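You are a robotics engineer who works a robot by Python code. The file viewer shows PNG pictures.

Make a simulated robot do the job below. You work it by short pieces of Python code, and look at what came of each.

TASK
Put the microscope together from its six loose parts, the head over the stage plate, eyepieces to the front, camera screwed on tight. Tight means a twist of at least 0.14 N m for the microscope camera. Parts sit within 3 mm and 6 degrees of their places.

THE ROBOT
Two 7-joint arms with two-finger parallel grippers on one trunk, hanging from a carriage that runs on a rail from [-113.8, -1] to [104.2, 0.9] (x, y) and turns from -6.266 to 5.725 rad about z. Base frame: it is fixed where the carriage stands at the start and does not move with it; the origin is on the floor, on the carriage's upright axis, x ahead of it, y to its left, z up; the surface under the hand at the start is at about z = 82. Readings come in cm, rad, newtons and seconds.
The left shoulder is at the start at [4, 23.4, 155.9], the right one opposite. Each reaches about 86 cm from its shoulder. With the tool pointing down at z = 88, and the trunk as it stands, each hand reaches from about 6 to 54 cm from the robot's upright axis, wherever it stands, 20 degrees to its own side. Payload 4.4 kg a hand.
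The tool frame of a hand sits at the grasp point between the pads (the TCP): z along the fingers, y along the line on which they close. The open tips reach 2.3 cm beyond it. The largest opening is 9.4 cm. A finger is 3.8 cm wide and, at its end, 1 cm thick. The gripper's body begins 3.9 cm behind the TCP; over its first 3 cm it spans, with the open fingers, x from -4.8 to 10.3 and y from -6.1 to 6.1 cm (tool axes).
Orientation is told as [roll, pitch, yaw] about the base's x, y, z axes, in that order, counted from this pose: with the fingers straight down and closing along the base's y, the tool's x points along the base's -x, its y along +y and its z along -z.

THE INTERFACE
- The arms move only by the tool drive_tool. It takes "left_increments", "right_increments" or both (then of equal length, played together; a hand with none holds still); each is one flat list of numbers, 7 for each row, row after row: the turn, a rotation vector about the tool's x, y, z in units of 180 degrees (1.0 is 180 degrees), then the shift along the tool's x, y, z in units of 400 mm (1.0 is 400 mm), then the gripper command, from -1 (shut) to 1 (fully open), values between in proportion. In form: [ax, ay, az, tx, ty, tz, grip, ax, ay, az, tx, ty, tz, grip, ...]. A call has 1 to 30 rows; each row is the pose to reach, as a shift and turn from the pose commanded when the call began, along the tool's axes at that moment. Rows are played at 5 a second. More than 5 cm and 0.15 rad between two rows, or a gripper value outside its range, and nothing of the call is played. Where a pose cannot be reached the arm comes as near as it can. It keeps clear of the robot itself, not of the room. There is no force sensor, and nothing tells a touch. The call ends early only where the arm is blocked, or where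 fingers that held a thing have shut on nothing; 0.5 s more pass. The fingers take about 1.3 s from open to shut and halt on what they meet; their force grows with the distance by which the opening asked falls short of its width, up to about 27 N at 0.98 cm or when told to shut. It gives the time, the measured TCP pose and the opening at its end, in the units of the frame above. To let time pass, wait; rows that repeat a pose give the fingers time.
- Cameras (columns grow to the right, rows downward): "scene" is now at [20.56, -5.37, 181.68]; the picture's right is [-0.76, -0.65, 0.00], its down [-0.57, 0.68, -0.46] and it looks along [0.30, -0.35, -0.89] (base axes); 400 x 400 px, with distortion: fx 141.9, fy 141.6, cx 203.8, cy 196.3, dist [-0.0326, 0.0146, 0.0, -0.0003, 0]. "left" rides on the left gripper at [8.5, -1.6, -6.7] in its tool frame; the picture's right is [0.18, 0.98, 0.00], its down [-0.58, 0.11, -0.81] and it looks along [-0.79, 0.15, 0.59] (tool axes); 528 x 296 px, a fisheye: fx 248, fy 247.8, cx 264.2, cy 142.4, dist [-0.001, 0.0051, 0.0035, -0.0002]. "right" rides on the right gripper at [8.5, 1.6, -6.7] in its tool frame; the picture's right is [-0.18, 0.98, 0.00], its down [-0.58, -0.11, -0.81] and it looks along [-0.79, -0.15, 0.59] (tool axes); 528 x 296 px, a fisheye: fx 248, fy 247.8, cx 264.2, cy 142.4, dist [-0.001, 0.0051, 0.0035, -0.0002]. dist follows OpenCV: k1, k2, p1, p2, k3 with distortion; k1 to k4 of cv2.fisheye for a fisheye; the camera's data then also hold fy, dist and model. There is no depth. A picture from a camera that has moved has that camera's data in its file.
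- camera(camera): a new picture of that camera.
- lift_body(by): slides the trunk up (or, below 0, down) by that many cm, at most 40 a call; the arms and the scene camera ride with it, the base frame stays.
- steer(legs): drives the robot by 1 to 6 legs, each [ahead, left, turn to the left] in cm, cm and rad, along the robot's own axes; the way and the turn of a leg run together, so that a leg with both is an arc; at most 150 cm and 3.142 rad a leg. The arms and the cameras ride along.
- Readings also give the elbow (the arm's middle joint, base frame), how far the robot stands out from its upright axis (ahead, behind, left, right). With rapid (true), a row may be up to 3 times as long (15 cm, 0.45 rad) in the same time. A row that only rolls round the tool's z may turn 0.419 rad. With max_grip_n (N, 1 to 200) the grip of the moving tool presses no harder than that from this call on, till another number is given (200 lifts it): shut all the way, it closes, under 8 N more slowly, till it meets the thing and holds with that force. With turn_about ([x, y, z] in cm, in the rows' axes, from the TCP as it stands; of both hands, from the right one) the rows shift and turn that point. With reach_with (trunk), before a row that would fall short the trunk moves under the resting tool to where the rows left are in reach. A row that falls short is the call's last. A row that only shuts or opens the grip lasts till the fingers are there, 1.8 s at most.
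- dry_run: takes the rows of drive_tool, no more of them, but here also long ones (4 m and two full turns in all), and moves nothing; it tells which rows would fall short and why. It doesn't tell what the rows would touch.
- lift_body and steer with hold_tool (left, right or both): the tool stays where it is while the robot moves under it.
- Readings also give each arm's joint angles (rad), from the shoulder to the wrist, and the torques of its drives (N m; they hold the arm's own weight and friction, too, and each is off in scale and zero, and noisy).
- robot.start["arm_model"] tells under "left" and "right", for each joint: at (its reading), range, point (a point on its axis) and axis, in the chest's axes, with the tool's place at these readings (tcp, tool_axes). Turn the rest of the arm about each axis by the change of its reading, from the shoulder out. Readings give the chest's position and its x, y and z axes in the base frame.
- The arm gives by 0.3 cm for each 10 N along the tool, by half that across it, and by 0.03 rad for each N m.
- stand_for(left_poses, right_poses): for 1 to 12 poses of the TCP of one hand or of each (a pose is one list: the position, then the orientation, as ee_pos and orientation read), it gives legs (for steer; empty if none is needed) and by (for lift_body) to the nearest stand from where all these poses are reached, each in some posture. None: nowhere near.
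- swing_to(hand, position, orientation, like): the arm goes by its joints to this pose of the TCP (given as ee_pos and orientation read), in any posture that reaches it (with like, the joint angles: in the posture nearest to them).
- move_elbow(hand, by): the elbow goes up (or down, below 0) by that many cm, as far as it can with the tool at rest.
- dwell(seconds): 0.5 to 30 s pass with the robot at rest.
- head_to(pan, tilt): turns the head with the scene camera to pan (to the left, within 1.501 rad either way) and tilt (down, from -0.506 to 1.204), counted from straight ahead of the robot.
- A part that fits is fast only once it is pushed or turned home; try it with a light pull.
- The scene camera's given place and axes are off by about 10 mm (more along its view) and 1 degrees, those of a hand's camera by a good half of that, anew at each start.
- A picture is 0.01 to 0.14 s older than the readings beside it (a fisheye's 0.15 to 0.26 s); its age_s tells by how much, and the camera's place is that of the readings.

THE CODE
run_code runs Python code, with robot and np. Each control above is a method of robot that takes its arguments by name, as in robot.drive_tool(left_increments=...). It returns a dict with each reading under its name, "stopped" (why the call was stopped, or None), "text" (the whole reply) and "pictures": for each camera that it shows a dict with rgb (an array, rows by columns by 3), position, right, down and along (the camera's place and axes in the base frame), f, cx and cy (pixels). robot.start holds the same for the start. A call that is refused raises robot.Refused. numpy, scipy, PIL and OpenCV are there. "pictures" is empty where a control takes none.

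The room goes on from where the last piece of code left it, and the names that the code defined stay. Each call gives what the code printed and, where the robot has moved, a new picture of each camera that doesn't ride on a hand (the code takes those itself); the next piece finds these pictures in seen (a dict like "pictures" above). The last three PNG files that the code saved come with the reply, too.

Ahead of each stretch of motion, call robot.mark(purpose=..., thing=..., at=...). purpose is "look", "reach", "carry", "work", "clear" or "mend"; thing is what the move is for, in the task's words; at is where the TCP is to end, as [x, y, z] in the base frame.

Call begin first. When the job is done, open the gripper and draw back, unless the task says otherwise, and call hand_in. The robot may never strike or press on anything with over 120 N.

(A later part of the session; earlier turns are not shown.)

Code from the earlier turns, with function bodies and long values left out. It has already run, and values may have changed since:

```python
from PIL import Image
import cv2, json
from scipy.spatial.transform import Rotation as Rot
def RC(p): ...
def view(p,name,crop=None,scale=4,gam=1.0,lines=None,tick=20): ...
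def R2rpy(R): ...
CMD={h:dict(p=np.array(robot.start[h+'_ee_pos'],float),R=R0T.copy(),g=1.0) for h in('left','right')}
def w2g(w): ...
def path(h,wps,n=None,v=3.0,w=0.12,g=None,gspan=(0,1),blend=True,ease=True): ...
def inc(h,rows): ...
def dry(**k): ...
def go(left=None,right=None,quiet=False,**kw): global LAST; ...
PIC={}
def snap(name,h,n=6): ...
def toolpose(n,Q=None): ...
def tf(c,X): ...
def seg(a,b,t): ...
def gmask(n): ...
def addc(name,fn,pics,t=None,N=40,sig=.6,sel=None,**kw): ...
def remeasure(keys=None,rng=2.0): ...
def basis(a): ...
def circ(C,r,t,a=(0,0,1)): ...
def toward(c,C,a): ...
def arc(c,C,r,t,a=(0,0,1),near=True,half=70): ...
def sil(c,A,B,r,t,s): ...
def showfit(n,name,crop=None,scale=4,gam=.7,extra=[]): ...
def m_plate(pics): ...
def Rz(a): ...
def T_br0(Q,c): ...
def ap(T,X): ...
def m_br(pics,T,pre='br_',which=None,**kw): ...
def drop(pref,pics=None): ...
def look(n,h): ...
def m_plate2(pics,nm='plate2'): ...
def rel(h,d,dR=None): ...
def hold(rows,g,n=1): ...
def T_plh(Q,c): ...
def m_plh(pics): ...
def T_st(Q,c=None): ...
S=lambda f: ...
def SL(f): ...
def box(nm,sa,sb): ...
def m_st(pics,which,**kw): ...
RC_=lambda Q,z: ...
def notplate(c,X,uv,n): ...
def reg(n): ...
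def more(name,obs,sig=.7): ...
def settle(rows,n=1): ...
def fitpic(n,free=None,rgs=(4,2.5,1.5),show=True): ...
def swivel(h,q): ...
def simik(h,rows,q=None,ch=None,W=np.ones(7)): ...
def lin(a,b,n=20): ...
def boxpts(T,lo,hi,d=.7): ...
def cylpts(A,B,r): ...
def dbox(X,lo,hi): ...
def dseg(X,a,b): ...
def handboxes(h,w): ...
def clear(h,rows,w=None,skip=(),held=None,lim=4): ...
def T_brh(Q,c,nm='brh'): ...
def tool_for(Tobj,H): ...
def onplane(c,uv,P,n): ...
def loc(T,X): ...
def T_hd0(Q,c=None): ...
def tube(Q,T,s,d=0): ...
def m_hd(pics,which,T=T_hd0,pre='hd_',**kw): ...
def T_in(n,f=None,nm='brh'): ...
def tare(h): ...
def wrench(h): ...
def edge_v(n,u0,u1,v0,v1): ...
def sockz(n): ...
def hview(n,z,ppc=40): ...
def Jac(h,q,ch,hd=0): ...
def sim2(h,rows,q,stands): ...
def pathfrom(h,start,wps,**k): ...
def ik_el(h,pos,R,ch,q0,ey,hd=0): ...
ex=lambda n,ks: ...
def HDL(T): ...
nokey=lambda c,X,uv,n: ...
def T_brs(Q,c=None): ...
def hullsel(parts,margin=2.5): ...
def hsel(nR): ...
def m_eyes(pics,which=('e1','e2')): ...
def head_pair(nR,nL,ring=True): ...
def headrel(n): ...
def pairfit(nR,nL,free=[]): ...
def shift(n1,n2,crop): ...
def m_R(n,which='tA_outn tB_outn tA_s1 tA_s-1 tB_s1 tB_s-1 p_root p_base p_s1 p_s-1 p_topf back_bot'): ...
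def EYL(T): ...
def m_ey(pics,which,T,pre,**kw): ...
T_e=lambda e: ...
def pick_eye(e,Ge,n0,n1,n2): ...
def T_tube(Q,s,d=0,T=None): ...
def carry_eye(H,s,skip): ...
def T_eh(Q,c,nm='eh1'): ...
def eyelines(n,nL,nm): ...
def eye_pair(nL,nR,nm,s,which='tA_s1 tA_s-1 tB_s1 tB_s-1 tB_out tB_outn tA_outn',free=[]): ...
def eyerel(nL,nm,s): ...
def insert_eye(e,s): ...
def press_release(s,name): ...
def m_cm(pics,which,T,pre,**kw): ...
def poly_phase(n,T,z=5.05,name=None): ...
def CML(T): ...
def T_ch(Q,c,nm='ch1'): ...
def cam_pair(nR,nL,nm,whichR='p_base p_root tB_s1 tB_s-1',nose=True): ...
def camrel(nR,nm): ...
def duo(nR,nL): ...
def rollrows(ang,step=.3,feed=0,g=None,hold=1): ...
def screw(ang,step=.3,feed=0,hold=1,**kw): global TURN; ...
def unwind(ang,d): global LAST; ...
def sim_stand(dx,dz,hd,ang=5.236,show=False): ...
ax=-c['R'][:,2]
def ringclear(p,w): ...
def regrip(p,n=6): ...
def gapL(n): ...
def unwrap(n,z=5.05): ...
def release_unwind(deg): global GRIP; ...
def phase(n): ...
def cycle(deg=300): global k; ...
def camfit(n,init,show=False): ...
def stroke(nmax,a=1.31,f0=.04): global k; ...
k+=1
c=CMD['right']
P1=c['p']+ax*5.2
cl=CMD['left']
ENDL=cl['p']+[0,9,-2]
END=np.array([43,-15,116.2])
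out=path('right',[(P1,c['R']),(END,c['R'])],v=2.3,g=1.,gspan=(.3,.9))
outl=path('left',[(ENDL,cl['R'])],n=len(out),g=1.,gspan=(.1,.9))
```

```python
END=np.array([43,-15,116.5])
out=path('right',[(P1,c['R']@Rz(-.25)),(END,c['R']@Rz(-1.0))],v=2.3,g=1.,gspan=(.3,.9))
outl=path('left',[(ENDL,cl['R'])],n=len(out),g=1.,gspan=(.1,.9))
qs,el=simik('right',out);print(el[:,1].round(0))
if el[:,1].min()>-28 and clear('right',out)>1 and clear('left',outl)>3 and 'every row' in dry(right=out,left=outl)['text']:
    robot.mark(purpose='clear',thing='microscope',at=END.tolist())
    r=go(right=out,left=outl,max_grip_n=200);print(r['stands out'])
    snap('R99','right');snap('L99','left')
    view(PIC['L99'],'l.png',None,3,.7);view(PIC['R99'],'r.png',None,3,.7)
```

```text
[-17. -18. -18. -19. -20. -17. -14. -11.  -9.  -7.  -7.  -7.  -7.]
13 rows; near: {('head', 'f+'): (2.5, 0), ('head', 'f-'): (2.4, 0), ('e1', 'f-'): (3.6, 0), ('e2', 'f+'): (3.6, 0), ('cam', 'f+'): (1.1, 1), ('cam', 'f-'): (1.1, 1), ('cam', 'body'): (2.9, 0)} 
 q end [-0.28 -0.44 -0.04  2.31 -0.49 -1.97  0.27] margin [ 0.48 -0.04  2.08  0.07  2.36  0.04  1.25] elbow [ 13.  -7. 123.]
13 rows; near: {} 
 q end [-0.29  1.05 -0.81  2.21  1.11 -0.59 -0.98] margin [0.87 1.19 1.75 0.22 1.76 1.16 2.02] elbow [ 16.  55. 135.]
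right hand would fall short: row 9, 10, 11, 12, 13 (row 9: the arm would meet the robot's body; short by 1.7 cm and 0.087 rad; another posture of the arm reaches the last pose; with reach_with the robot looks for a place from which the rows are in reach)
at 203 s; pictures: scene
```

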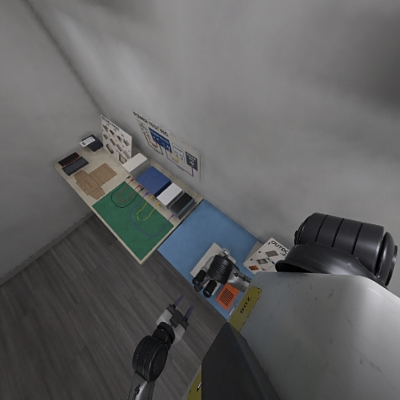

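```python
cands=[]
for E_ in ([43,-7,119],[43,-14,117],[41,-6,117],[40,-2,118],[38,-1,119],[43,-9,116]):
    for tilt in (0,.35):
        R1=Rot.from_rotvec([0,-tilt,0]).as_matrix()@c['R']
        o=path('right',[(P1,c['R']),(np.array(E_,float),R1)],v=2.3,g=1.,gspan=(.3,.9));ol=path('left',[(ENDL,cl['R'])],n=len(o),g=1.,gspan=(.1,.9))
        qs,el=simik('right',o)
        t1=robot.dry_run(right_increments=inc('right',o))['text'];t2=robot.dry_run(right_increments=inc('right',o),left_increments=inc('left',ol))['text']
        print(E_,tilt,qs[-1].round(2),el[-1].round(0),'|',t1[:60],'|',t2[:60]);cands.append((o,ol))
```

```text
[43, -7, 119] 0 [-0.29 -0.44 -0.32  2.27 -0.58 -2.04  1.5 ] [ 13.  -7. 123.] | right hand would fall short: row 7, 8, 9, 10, 11, 12 (row 7: | right hand would fall short: row 7, 8, 9, 10, 11, 12 (row 7:
[43, -7, 119] 0.35 [-0.38 -0.22 -0.49  2.36 -0.5  -1.73  1.74] [  8. -14. 121.] | every row is in reach | every row is in reach
[43, -14, 117] 0 [-0.28 -0.43 -0.09  2.32 -0.5  -1.99  1.32] [ 13.  -8. 122.] | right hand would fall short: row 8, 9, 10, 11, 12 (row 8: th | right hand would fall short: row 8, 9, 10, 11, 12 (row 8: th
[43, -14, 117] 0.35 [-0.41 -0.11 -0.3   2.41 -0.3  -1.68  1.68] [  7. -18. 121.] | every row is in reach | every row is in reach
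[41, -6, 117] 0 [-0.35 -0.38 -0.38  2.26 -0.53 -1.99  1.6 ] [ 10.  -8. 123.] | right hand would fall short: row 7, 8, 9, 10, 11 (row 7: the | right hand would fall short: row 7, 8, 9, 10, 11 (row 7: the
[41, -6, 117] 0.35 [-0.46 -0.2  -0.53  2.33 -0.52 -1.64  1.79] [  6. -14. 122.] | every row is in reach | every row is in reach
[40, -2, 118] 0 [-0.37 -0.41 -0.5   2.22 -0.59 -2.    1.69] [ 10.  -7. 123.] | right hand would fall short: row 8, 9, 10, 11, 12 (row 8: th | right hand would fall short: row 8, 9, 10, 11, 12 (row 8: th
[40, -2, 118] 0.35 [-0.47 -0.25 -0.64  2.3  -0.63 -1.65  1.84] [  5. -12. 123.] | every row is in reach | every row is in reach
[38, -1, 119] 0 [-0.41 -0.39 -0.58  2.26 -0.62 -2.02  1.73] [  8.  -7. 124.] | right hand would fall short: row 7, 8, 9, 10, 11 (row 7: the | right hand would fall short: row 7, 8, 9, 10, 11 (row 7: the
[38, -1, 119] 0.35 [-0.52 -0.26 -0.7   2.32 -0.68 -1.65  1.86] [  4. -12. 124.] | every row is in reach | every row is in reach
[43, -9, 116] 0 [-0.3  -0.36 -0.27  2.24 -0.47 -1.99  1.54] [ 12.  -9. 122.] | right hand would fall short: row 8, 9, 10, 11, 12 (row 8: th | right hand would fall short: row 8, 9, 10, 11, 12 (row 8: th
[43, -9, 116] 0.35 [-0.41 -0.17 -0.42  2.32 -0.42 -1.64  1.75] [  7. -16. 121.] | every row is in reach | every row is in reach
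at 203 s; pictures: scene
```

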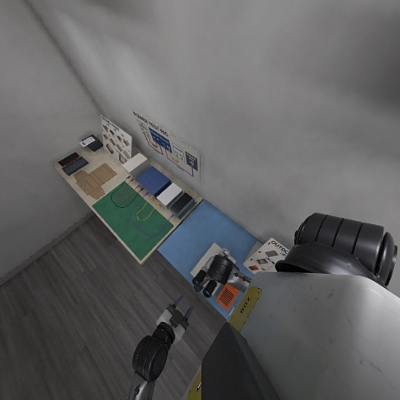

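```python
out,outl=cands[1];END=out[-1][0]
qs,el=simik('right',out);print(el[:,1].round(0))
if el[:,1].min()>-28 and clear('right',out)>.9 and clear('left',outl)>3:
    robot.mark(purpose='clear',thing='microscope',at=END.round(1).tolist())
    r=go(right=out,left=outl,max_grip_n=200);print(r['stands out'])
    snap('R99','right');snap('L99','left')
    view(PIC['L99'],'l.png',None,3,.7);view(PIC['R99'],'r.png',None,3,.7)
```

```text
[-17. -17. -17. -16. -16. -15. -15. -15. -14. -14. -14. -14.]
12 rows; near: {('head', 'f+'): (2.5, 0), ('head', 'f-'): (2.4, 0), ('e1', 'f-'): (3.6, 0), ('e2', 'f+'): (3.6, 0), ('cam', 'f+'): (1.1, 2), ('cam', 'f-'): (1.1, 2), ('cam', 'body'): (3.0, 0)} 
 q end [-0.38 -0.22 -0.49  2.36 -0.5  -1.73  1.74] margin [0.48 0.18 2.07 0.07 2.36 0.15 1.24] elbow [  8. -14. 121.]
12 rows; near: {} 
 q end [-0.29  1.05 -0.81  2.21  1.11 -0.59 -0.98] margin [0.87 1.19 1.75 0.22 1.76 1.16 2.02] elbow [ 16.  55. 135.]
t 205.8 stopped None chest [15.46, 0.12, 155.81]
left [31.82, 18.52, 109.89] [0.003, -0.802, -1.556] w 9.36 err [ 0.02  0.02 -0.11] elbow [15.74, 54.75, 135.83] 
   q [-0.284, 1.049, -0.815, 2.208, 1.091, -0.583, -0.974] tau [1.48, 9.22, 3.23, 8.31, 0.22, 0.23, 0.07]
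right [42.9, -7.06, 119.07] [0.347, -0.013, -1.578] w 9.13 err [-0.1  -0.06  0.07] elbow [9.09, -15.8, 120.71] 
   q [-0.358, -0.164, -0.524, 2.368, -0.469, -1.765, 1.806] tau [1.71, -7.11, -1.19, 6.09, -0.1, 0.38, 0.05]
[33.5, 14.3, 62.8, 30.0]
at 206 s; pictures: scene, l.png, r.png
```

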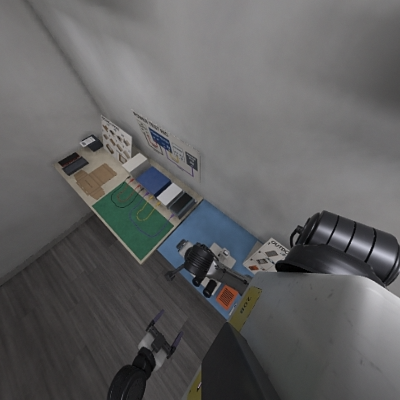

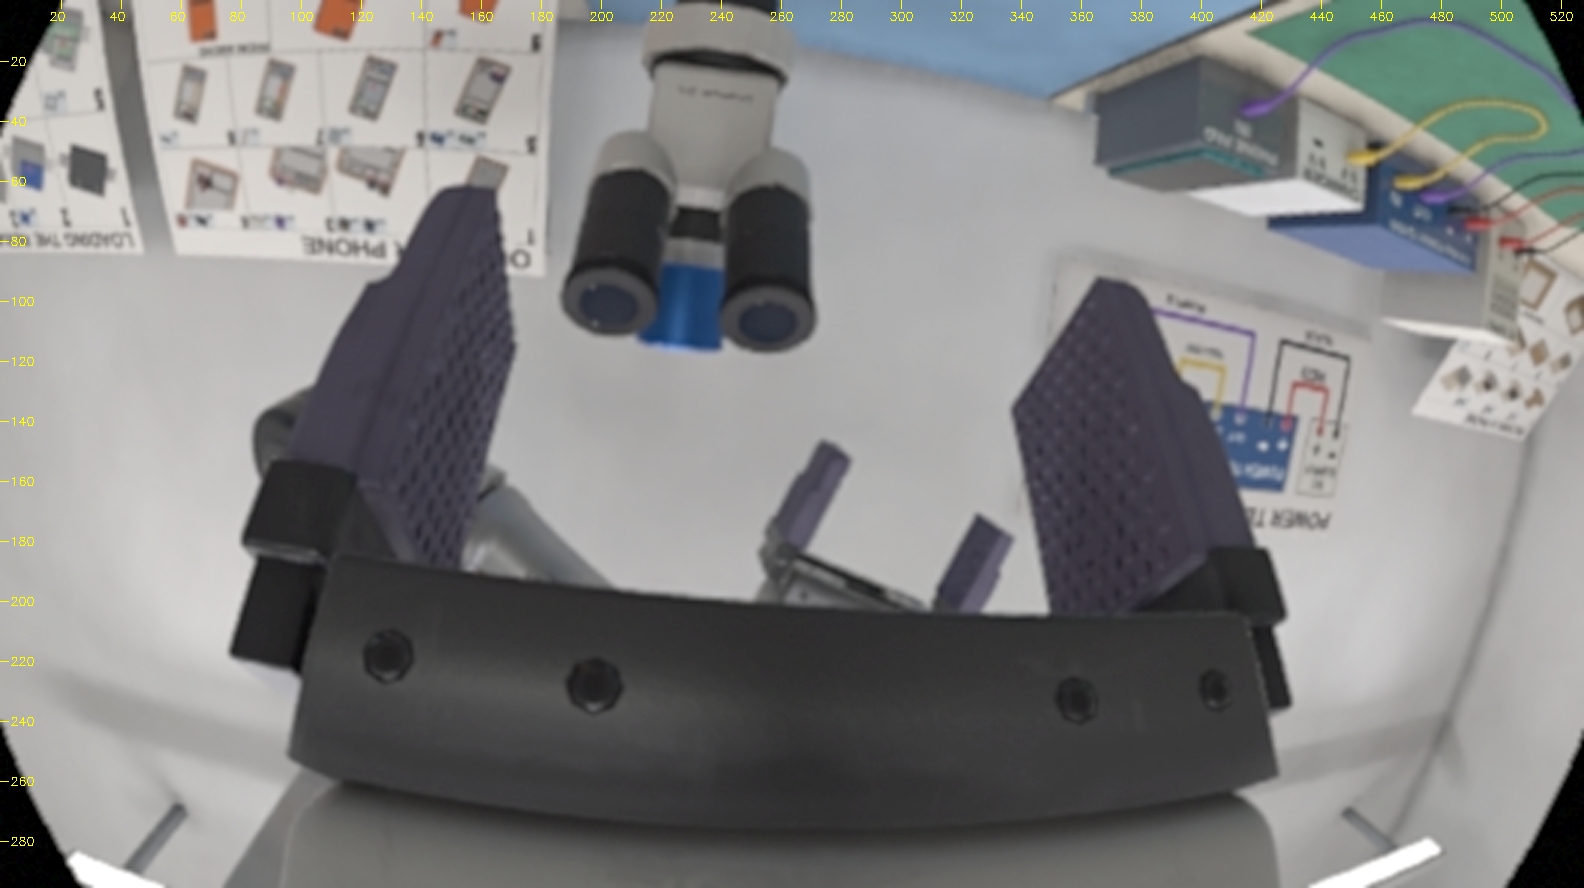

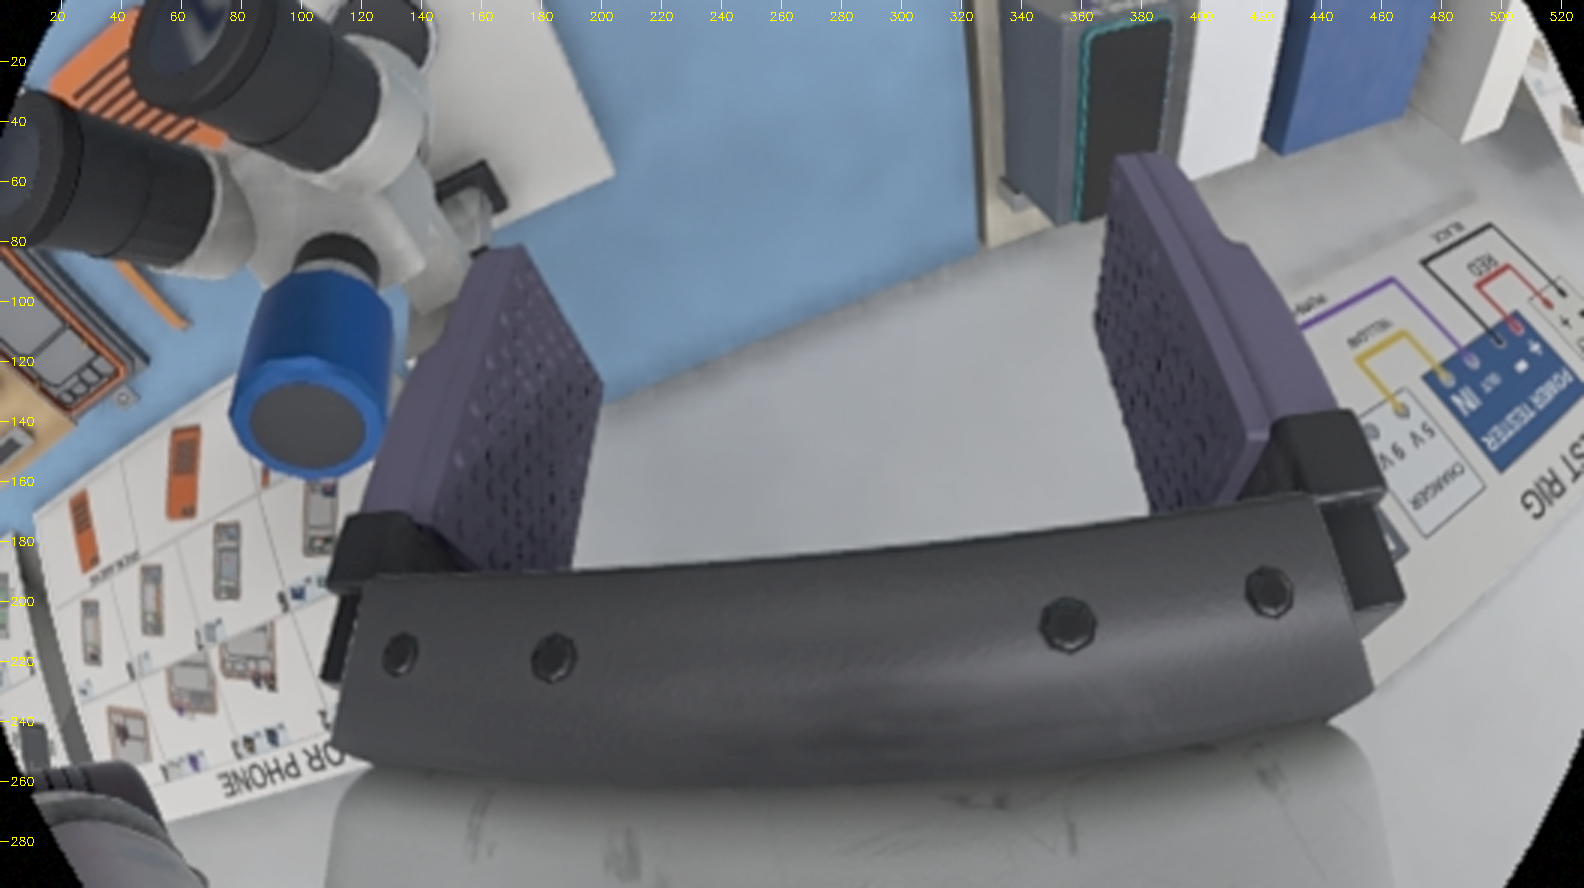

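```python
view(PIC['L99'],'l.png',(175,0,290,125),8,.7,tick=10);view(PIC['R99'],'r.png',(0,0,220,170),6,.7,tick=20)
s=robot.camera(camera='scene')['pictures']['scene']
Image.fromarray(np.hstack([cv2.resize(robot.start['pictures']['scene']['rgb'],None,fx=2,fy=2,interpolation=cv2.INTER_CUBIC),cv2.resize(s['rgb'],None,fx=2,fy=2,interpolation=cv2.INTER_CUBIC)])).save('s.png')
```

```text
at 206 s; pictures: l.png, r.png, s.png
```

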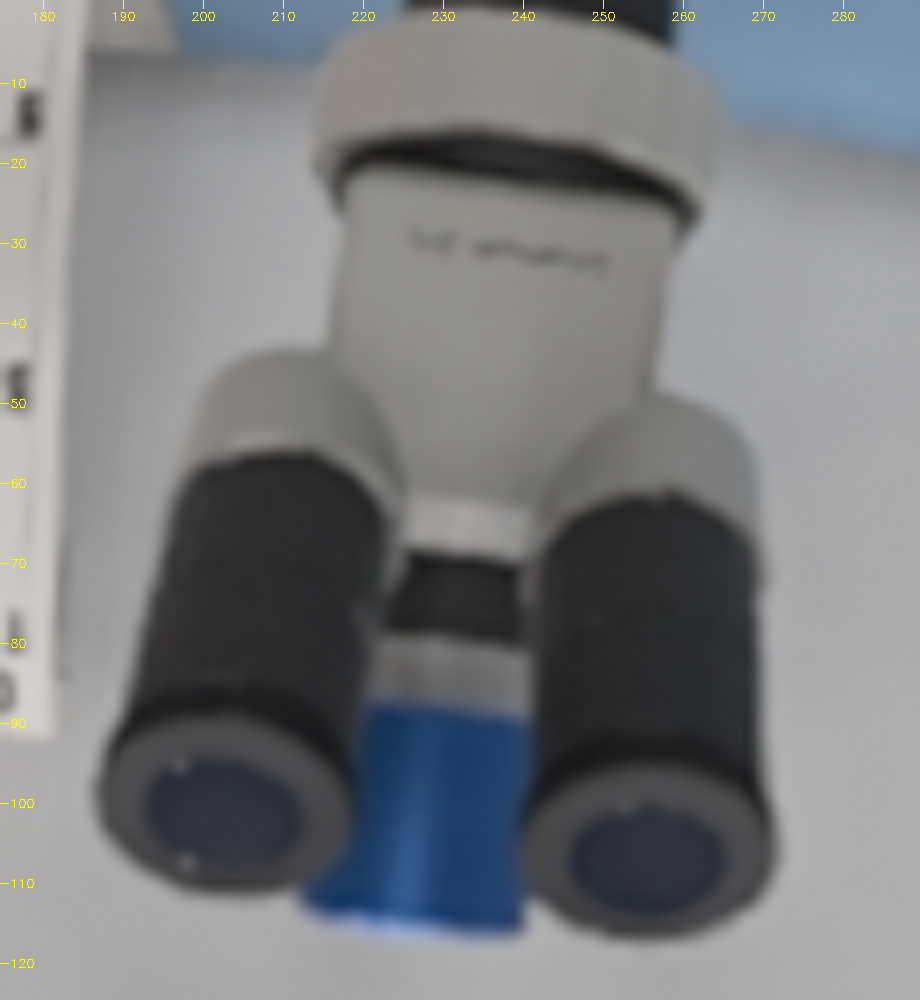

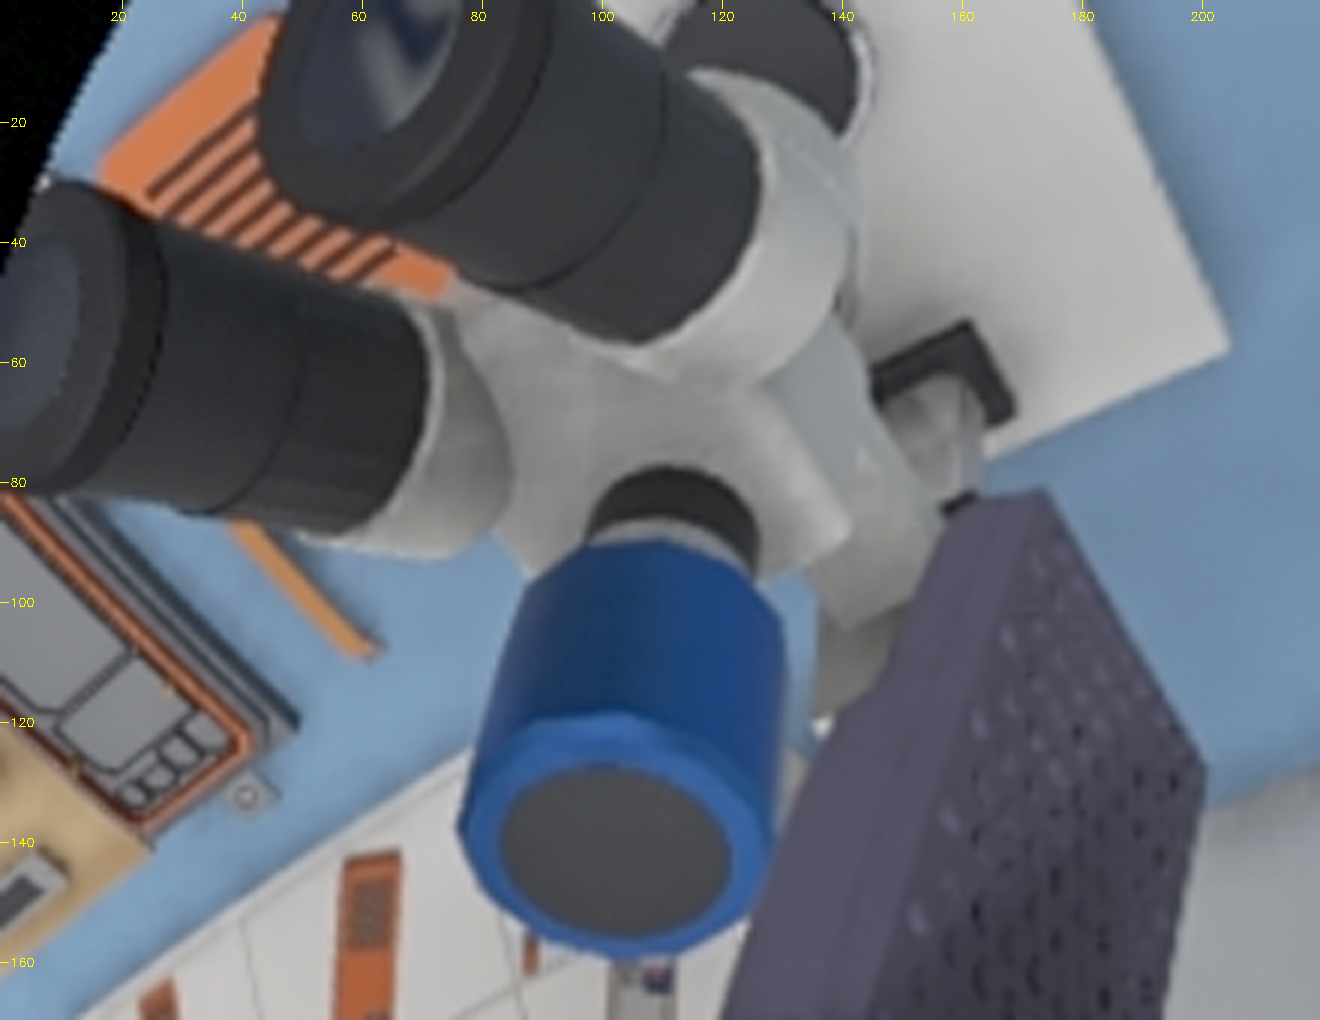

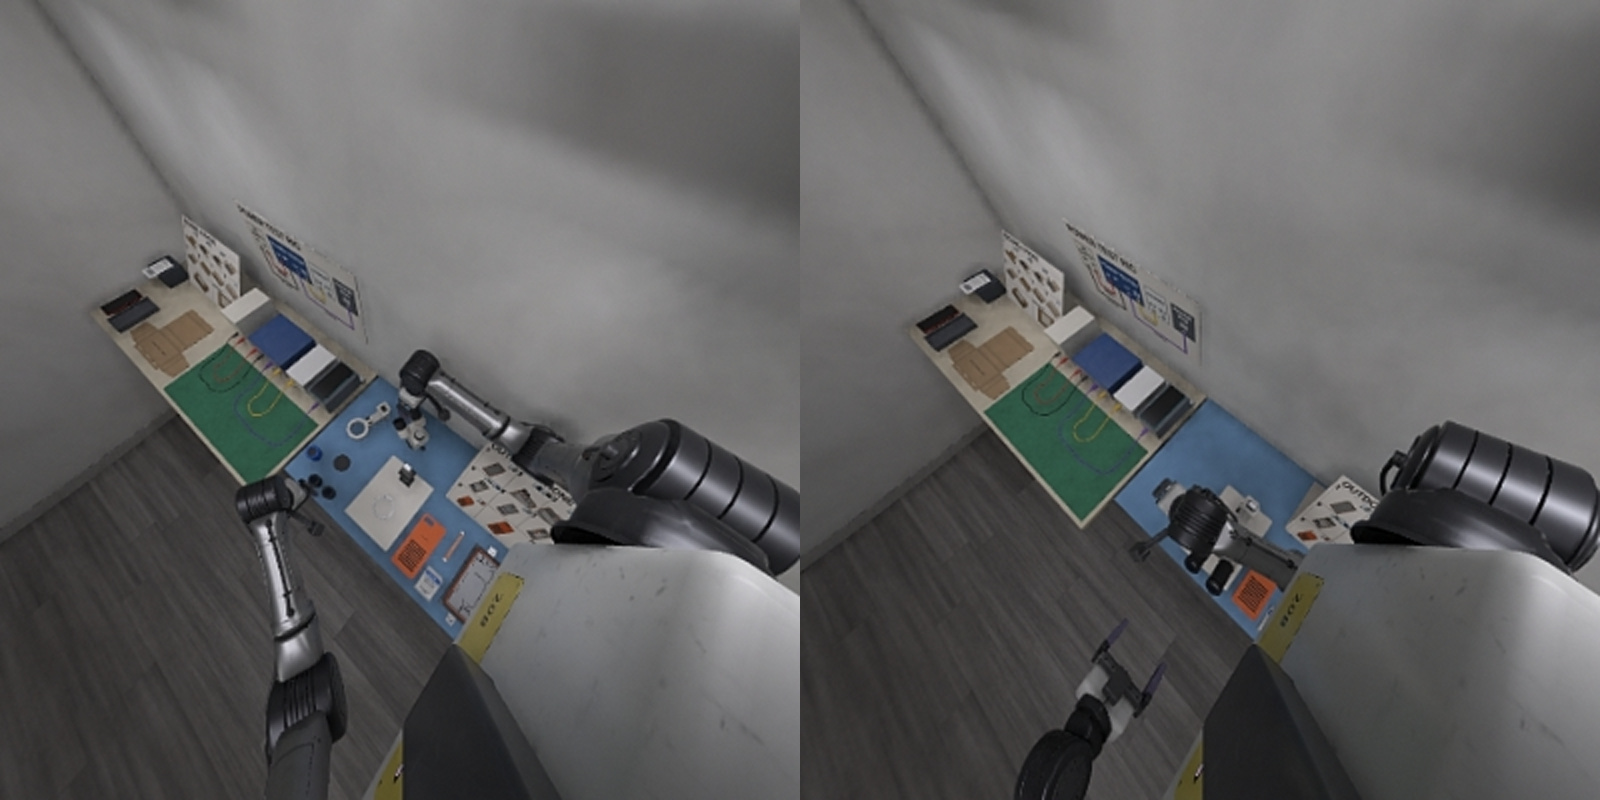

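Request:
hand_in()

```text
Handed in.
```

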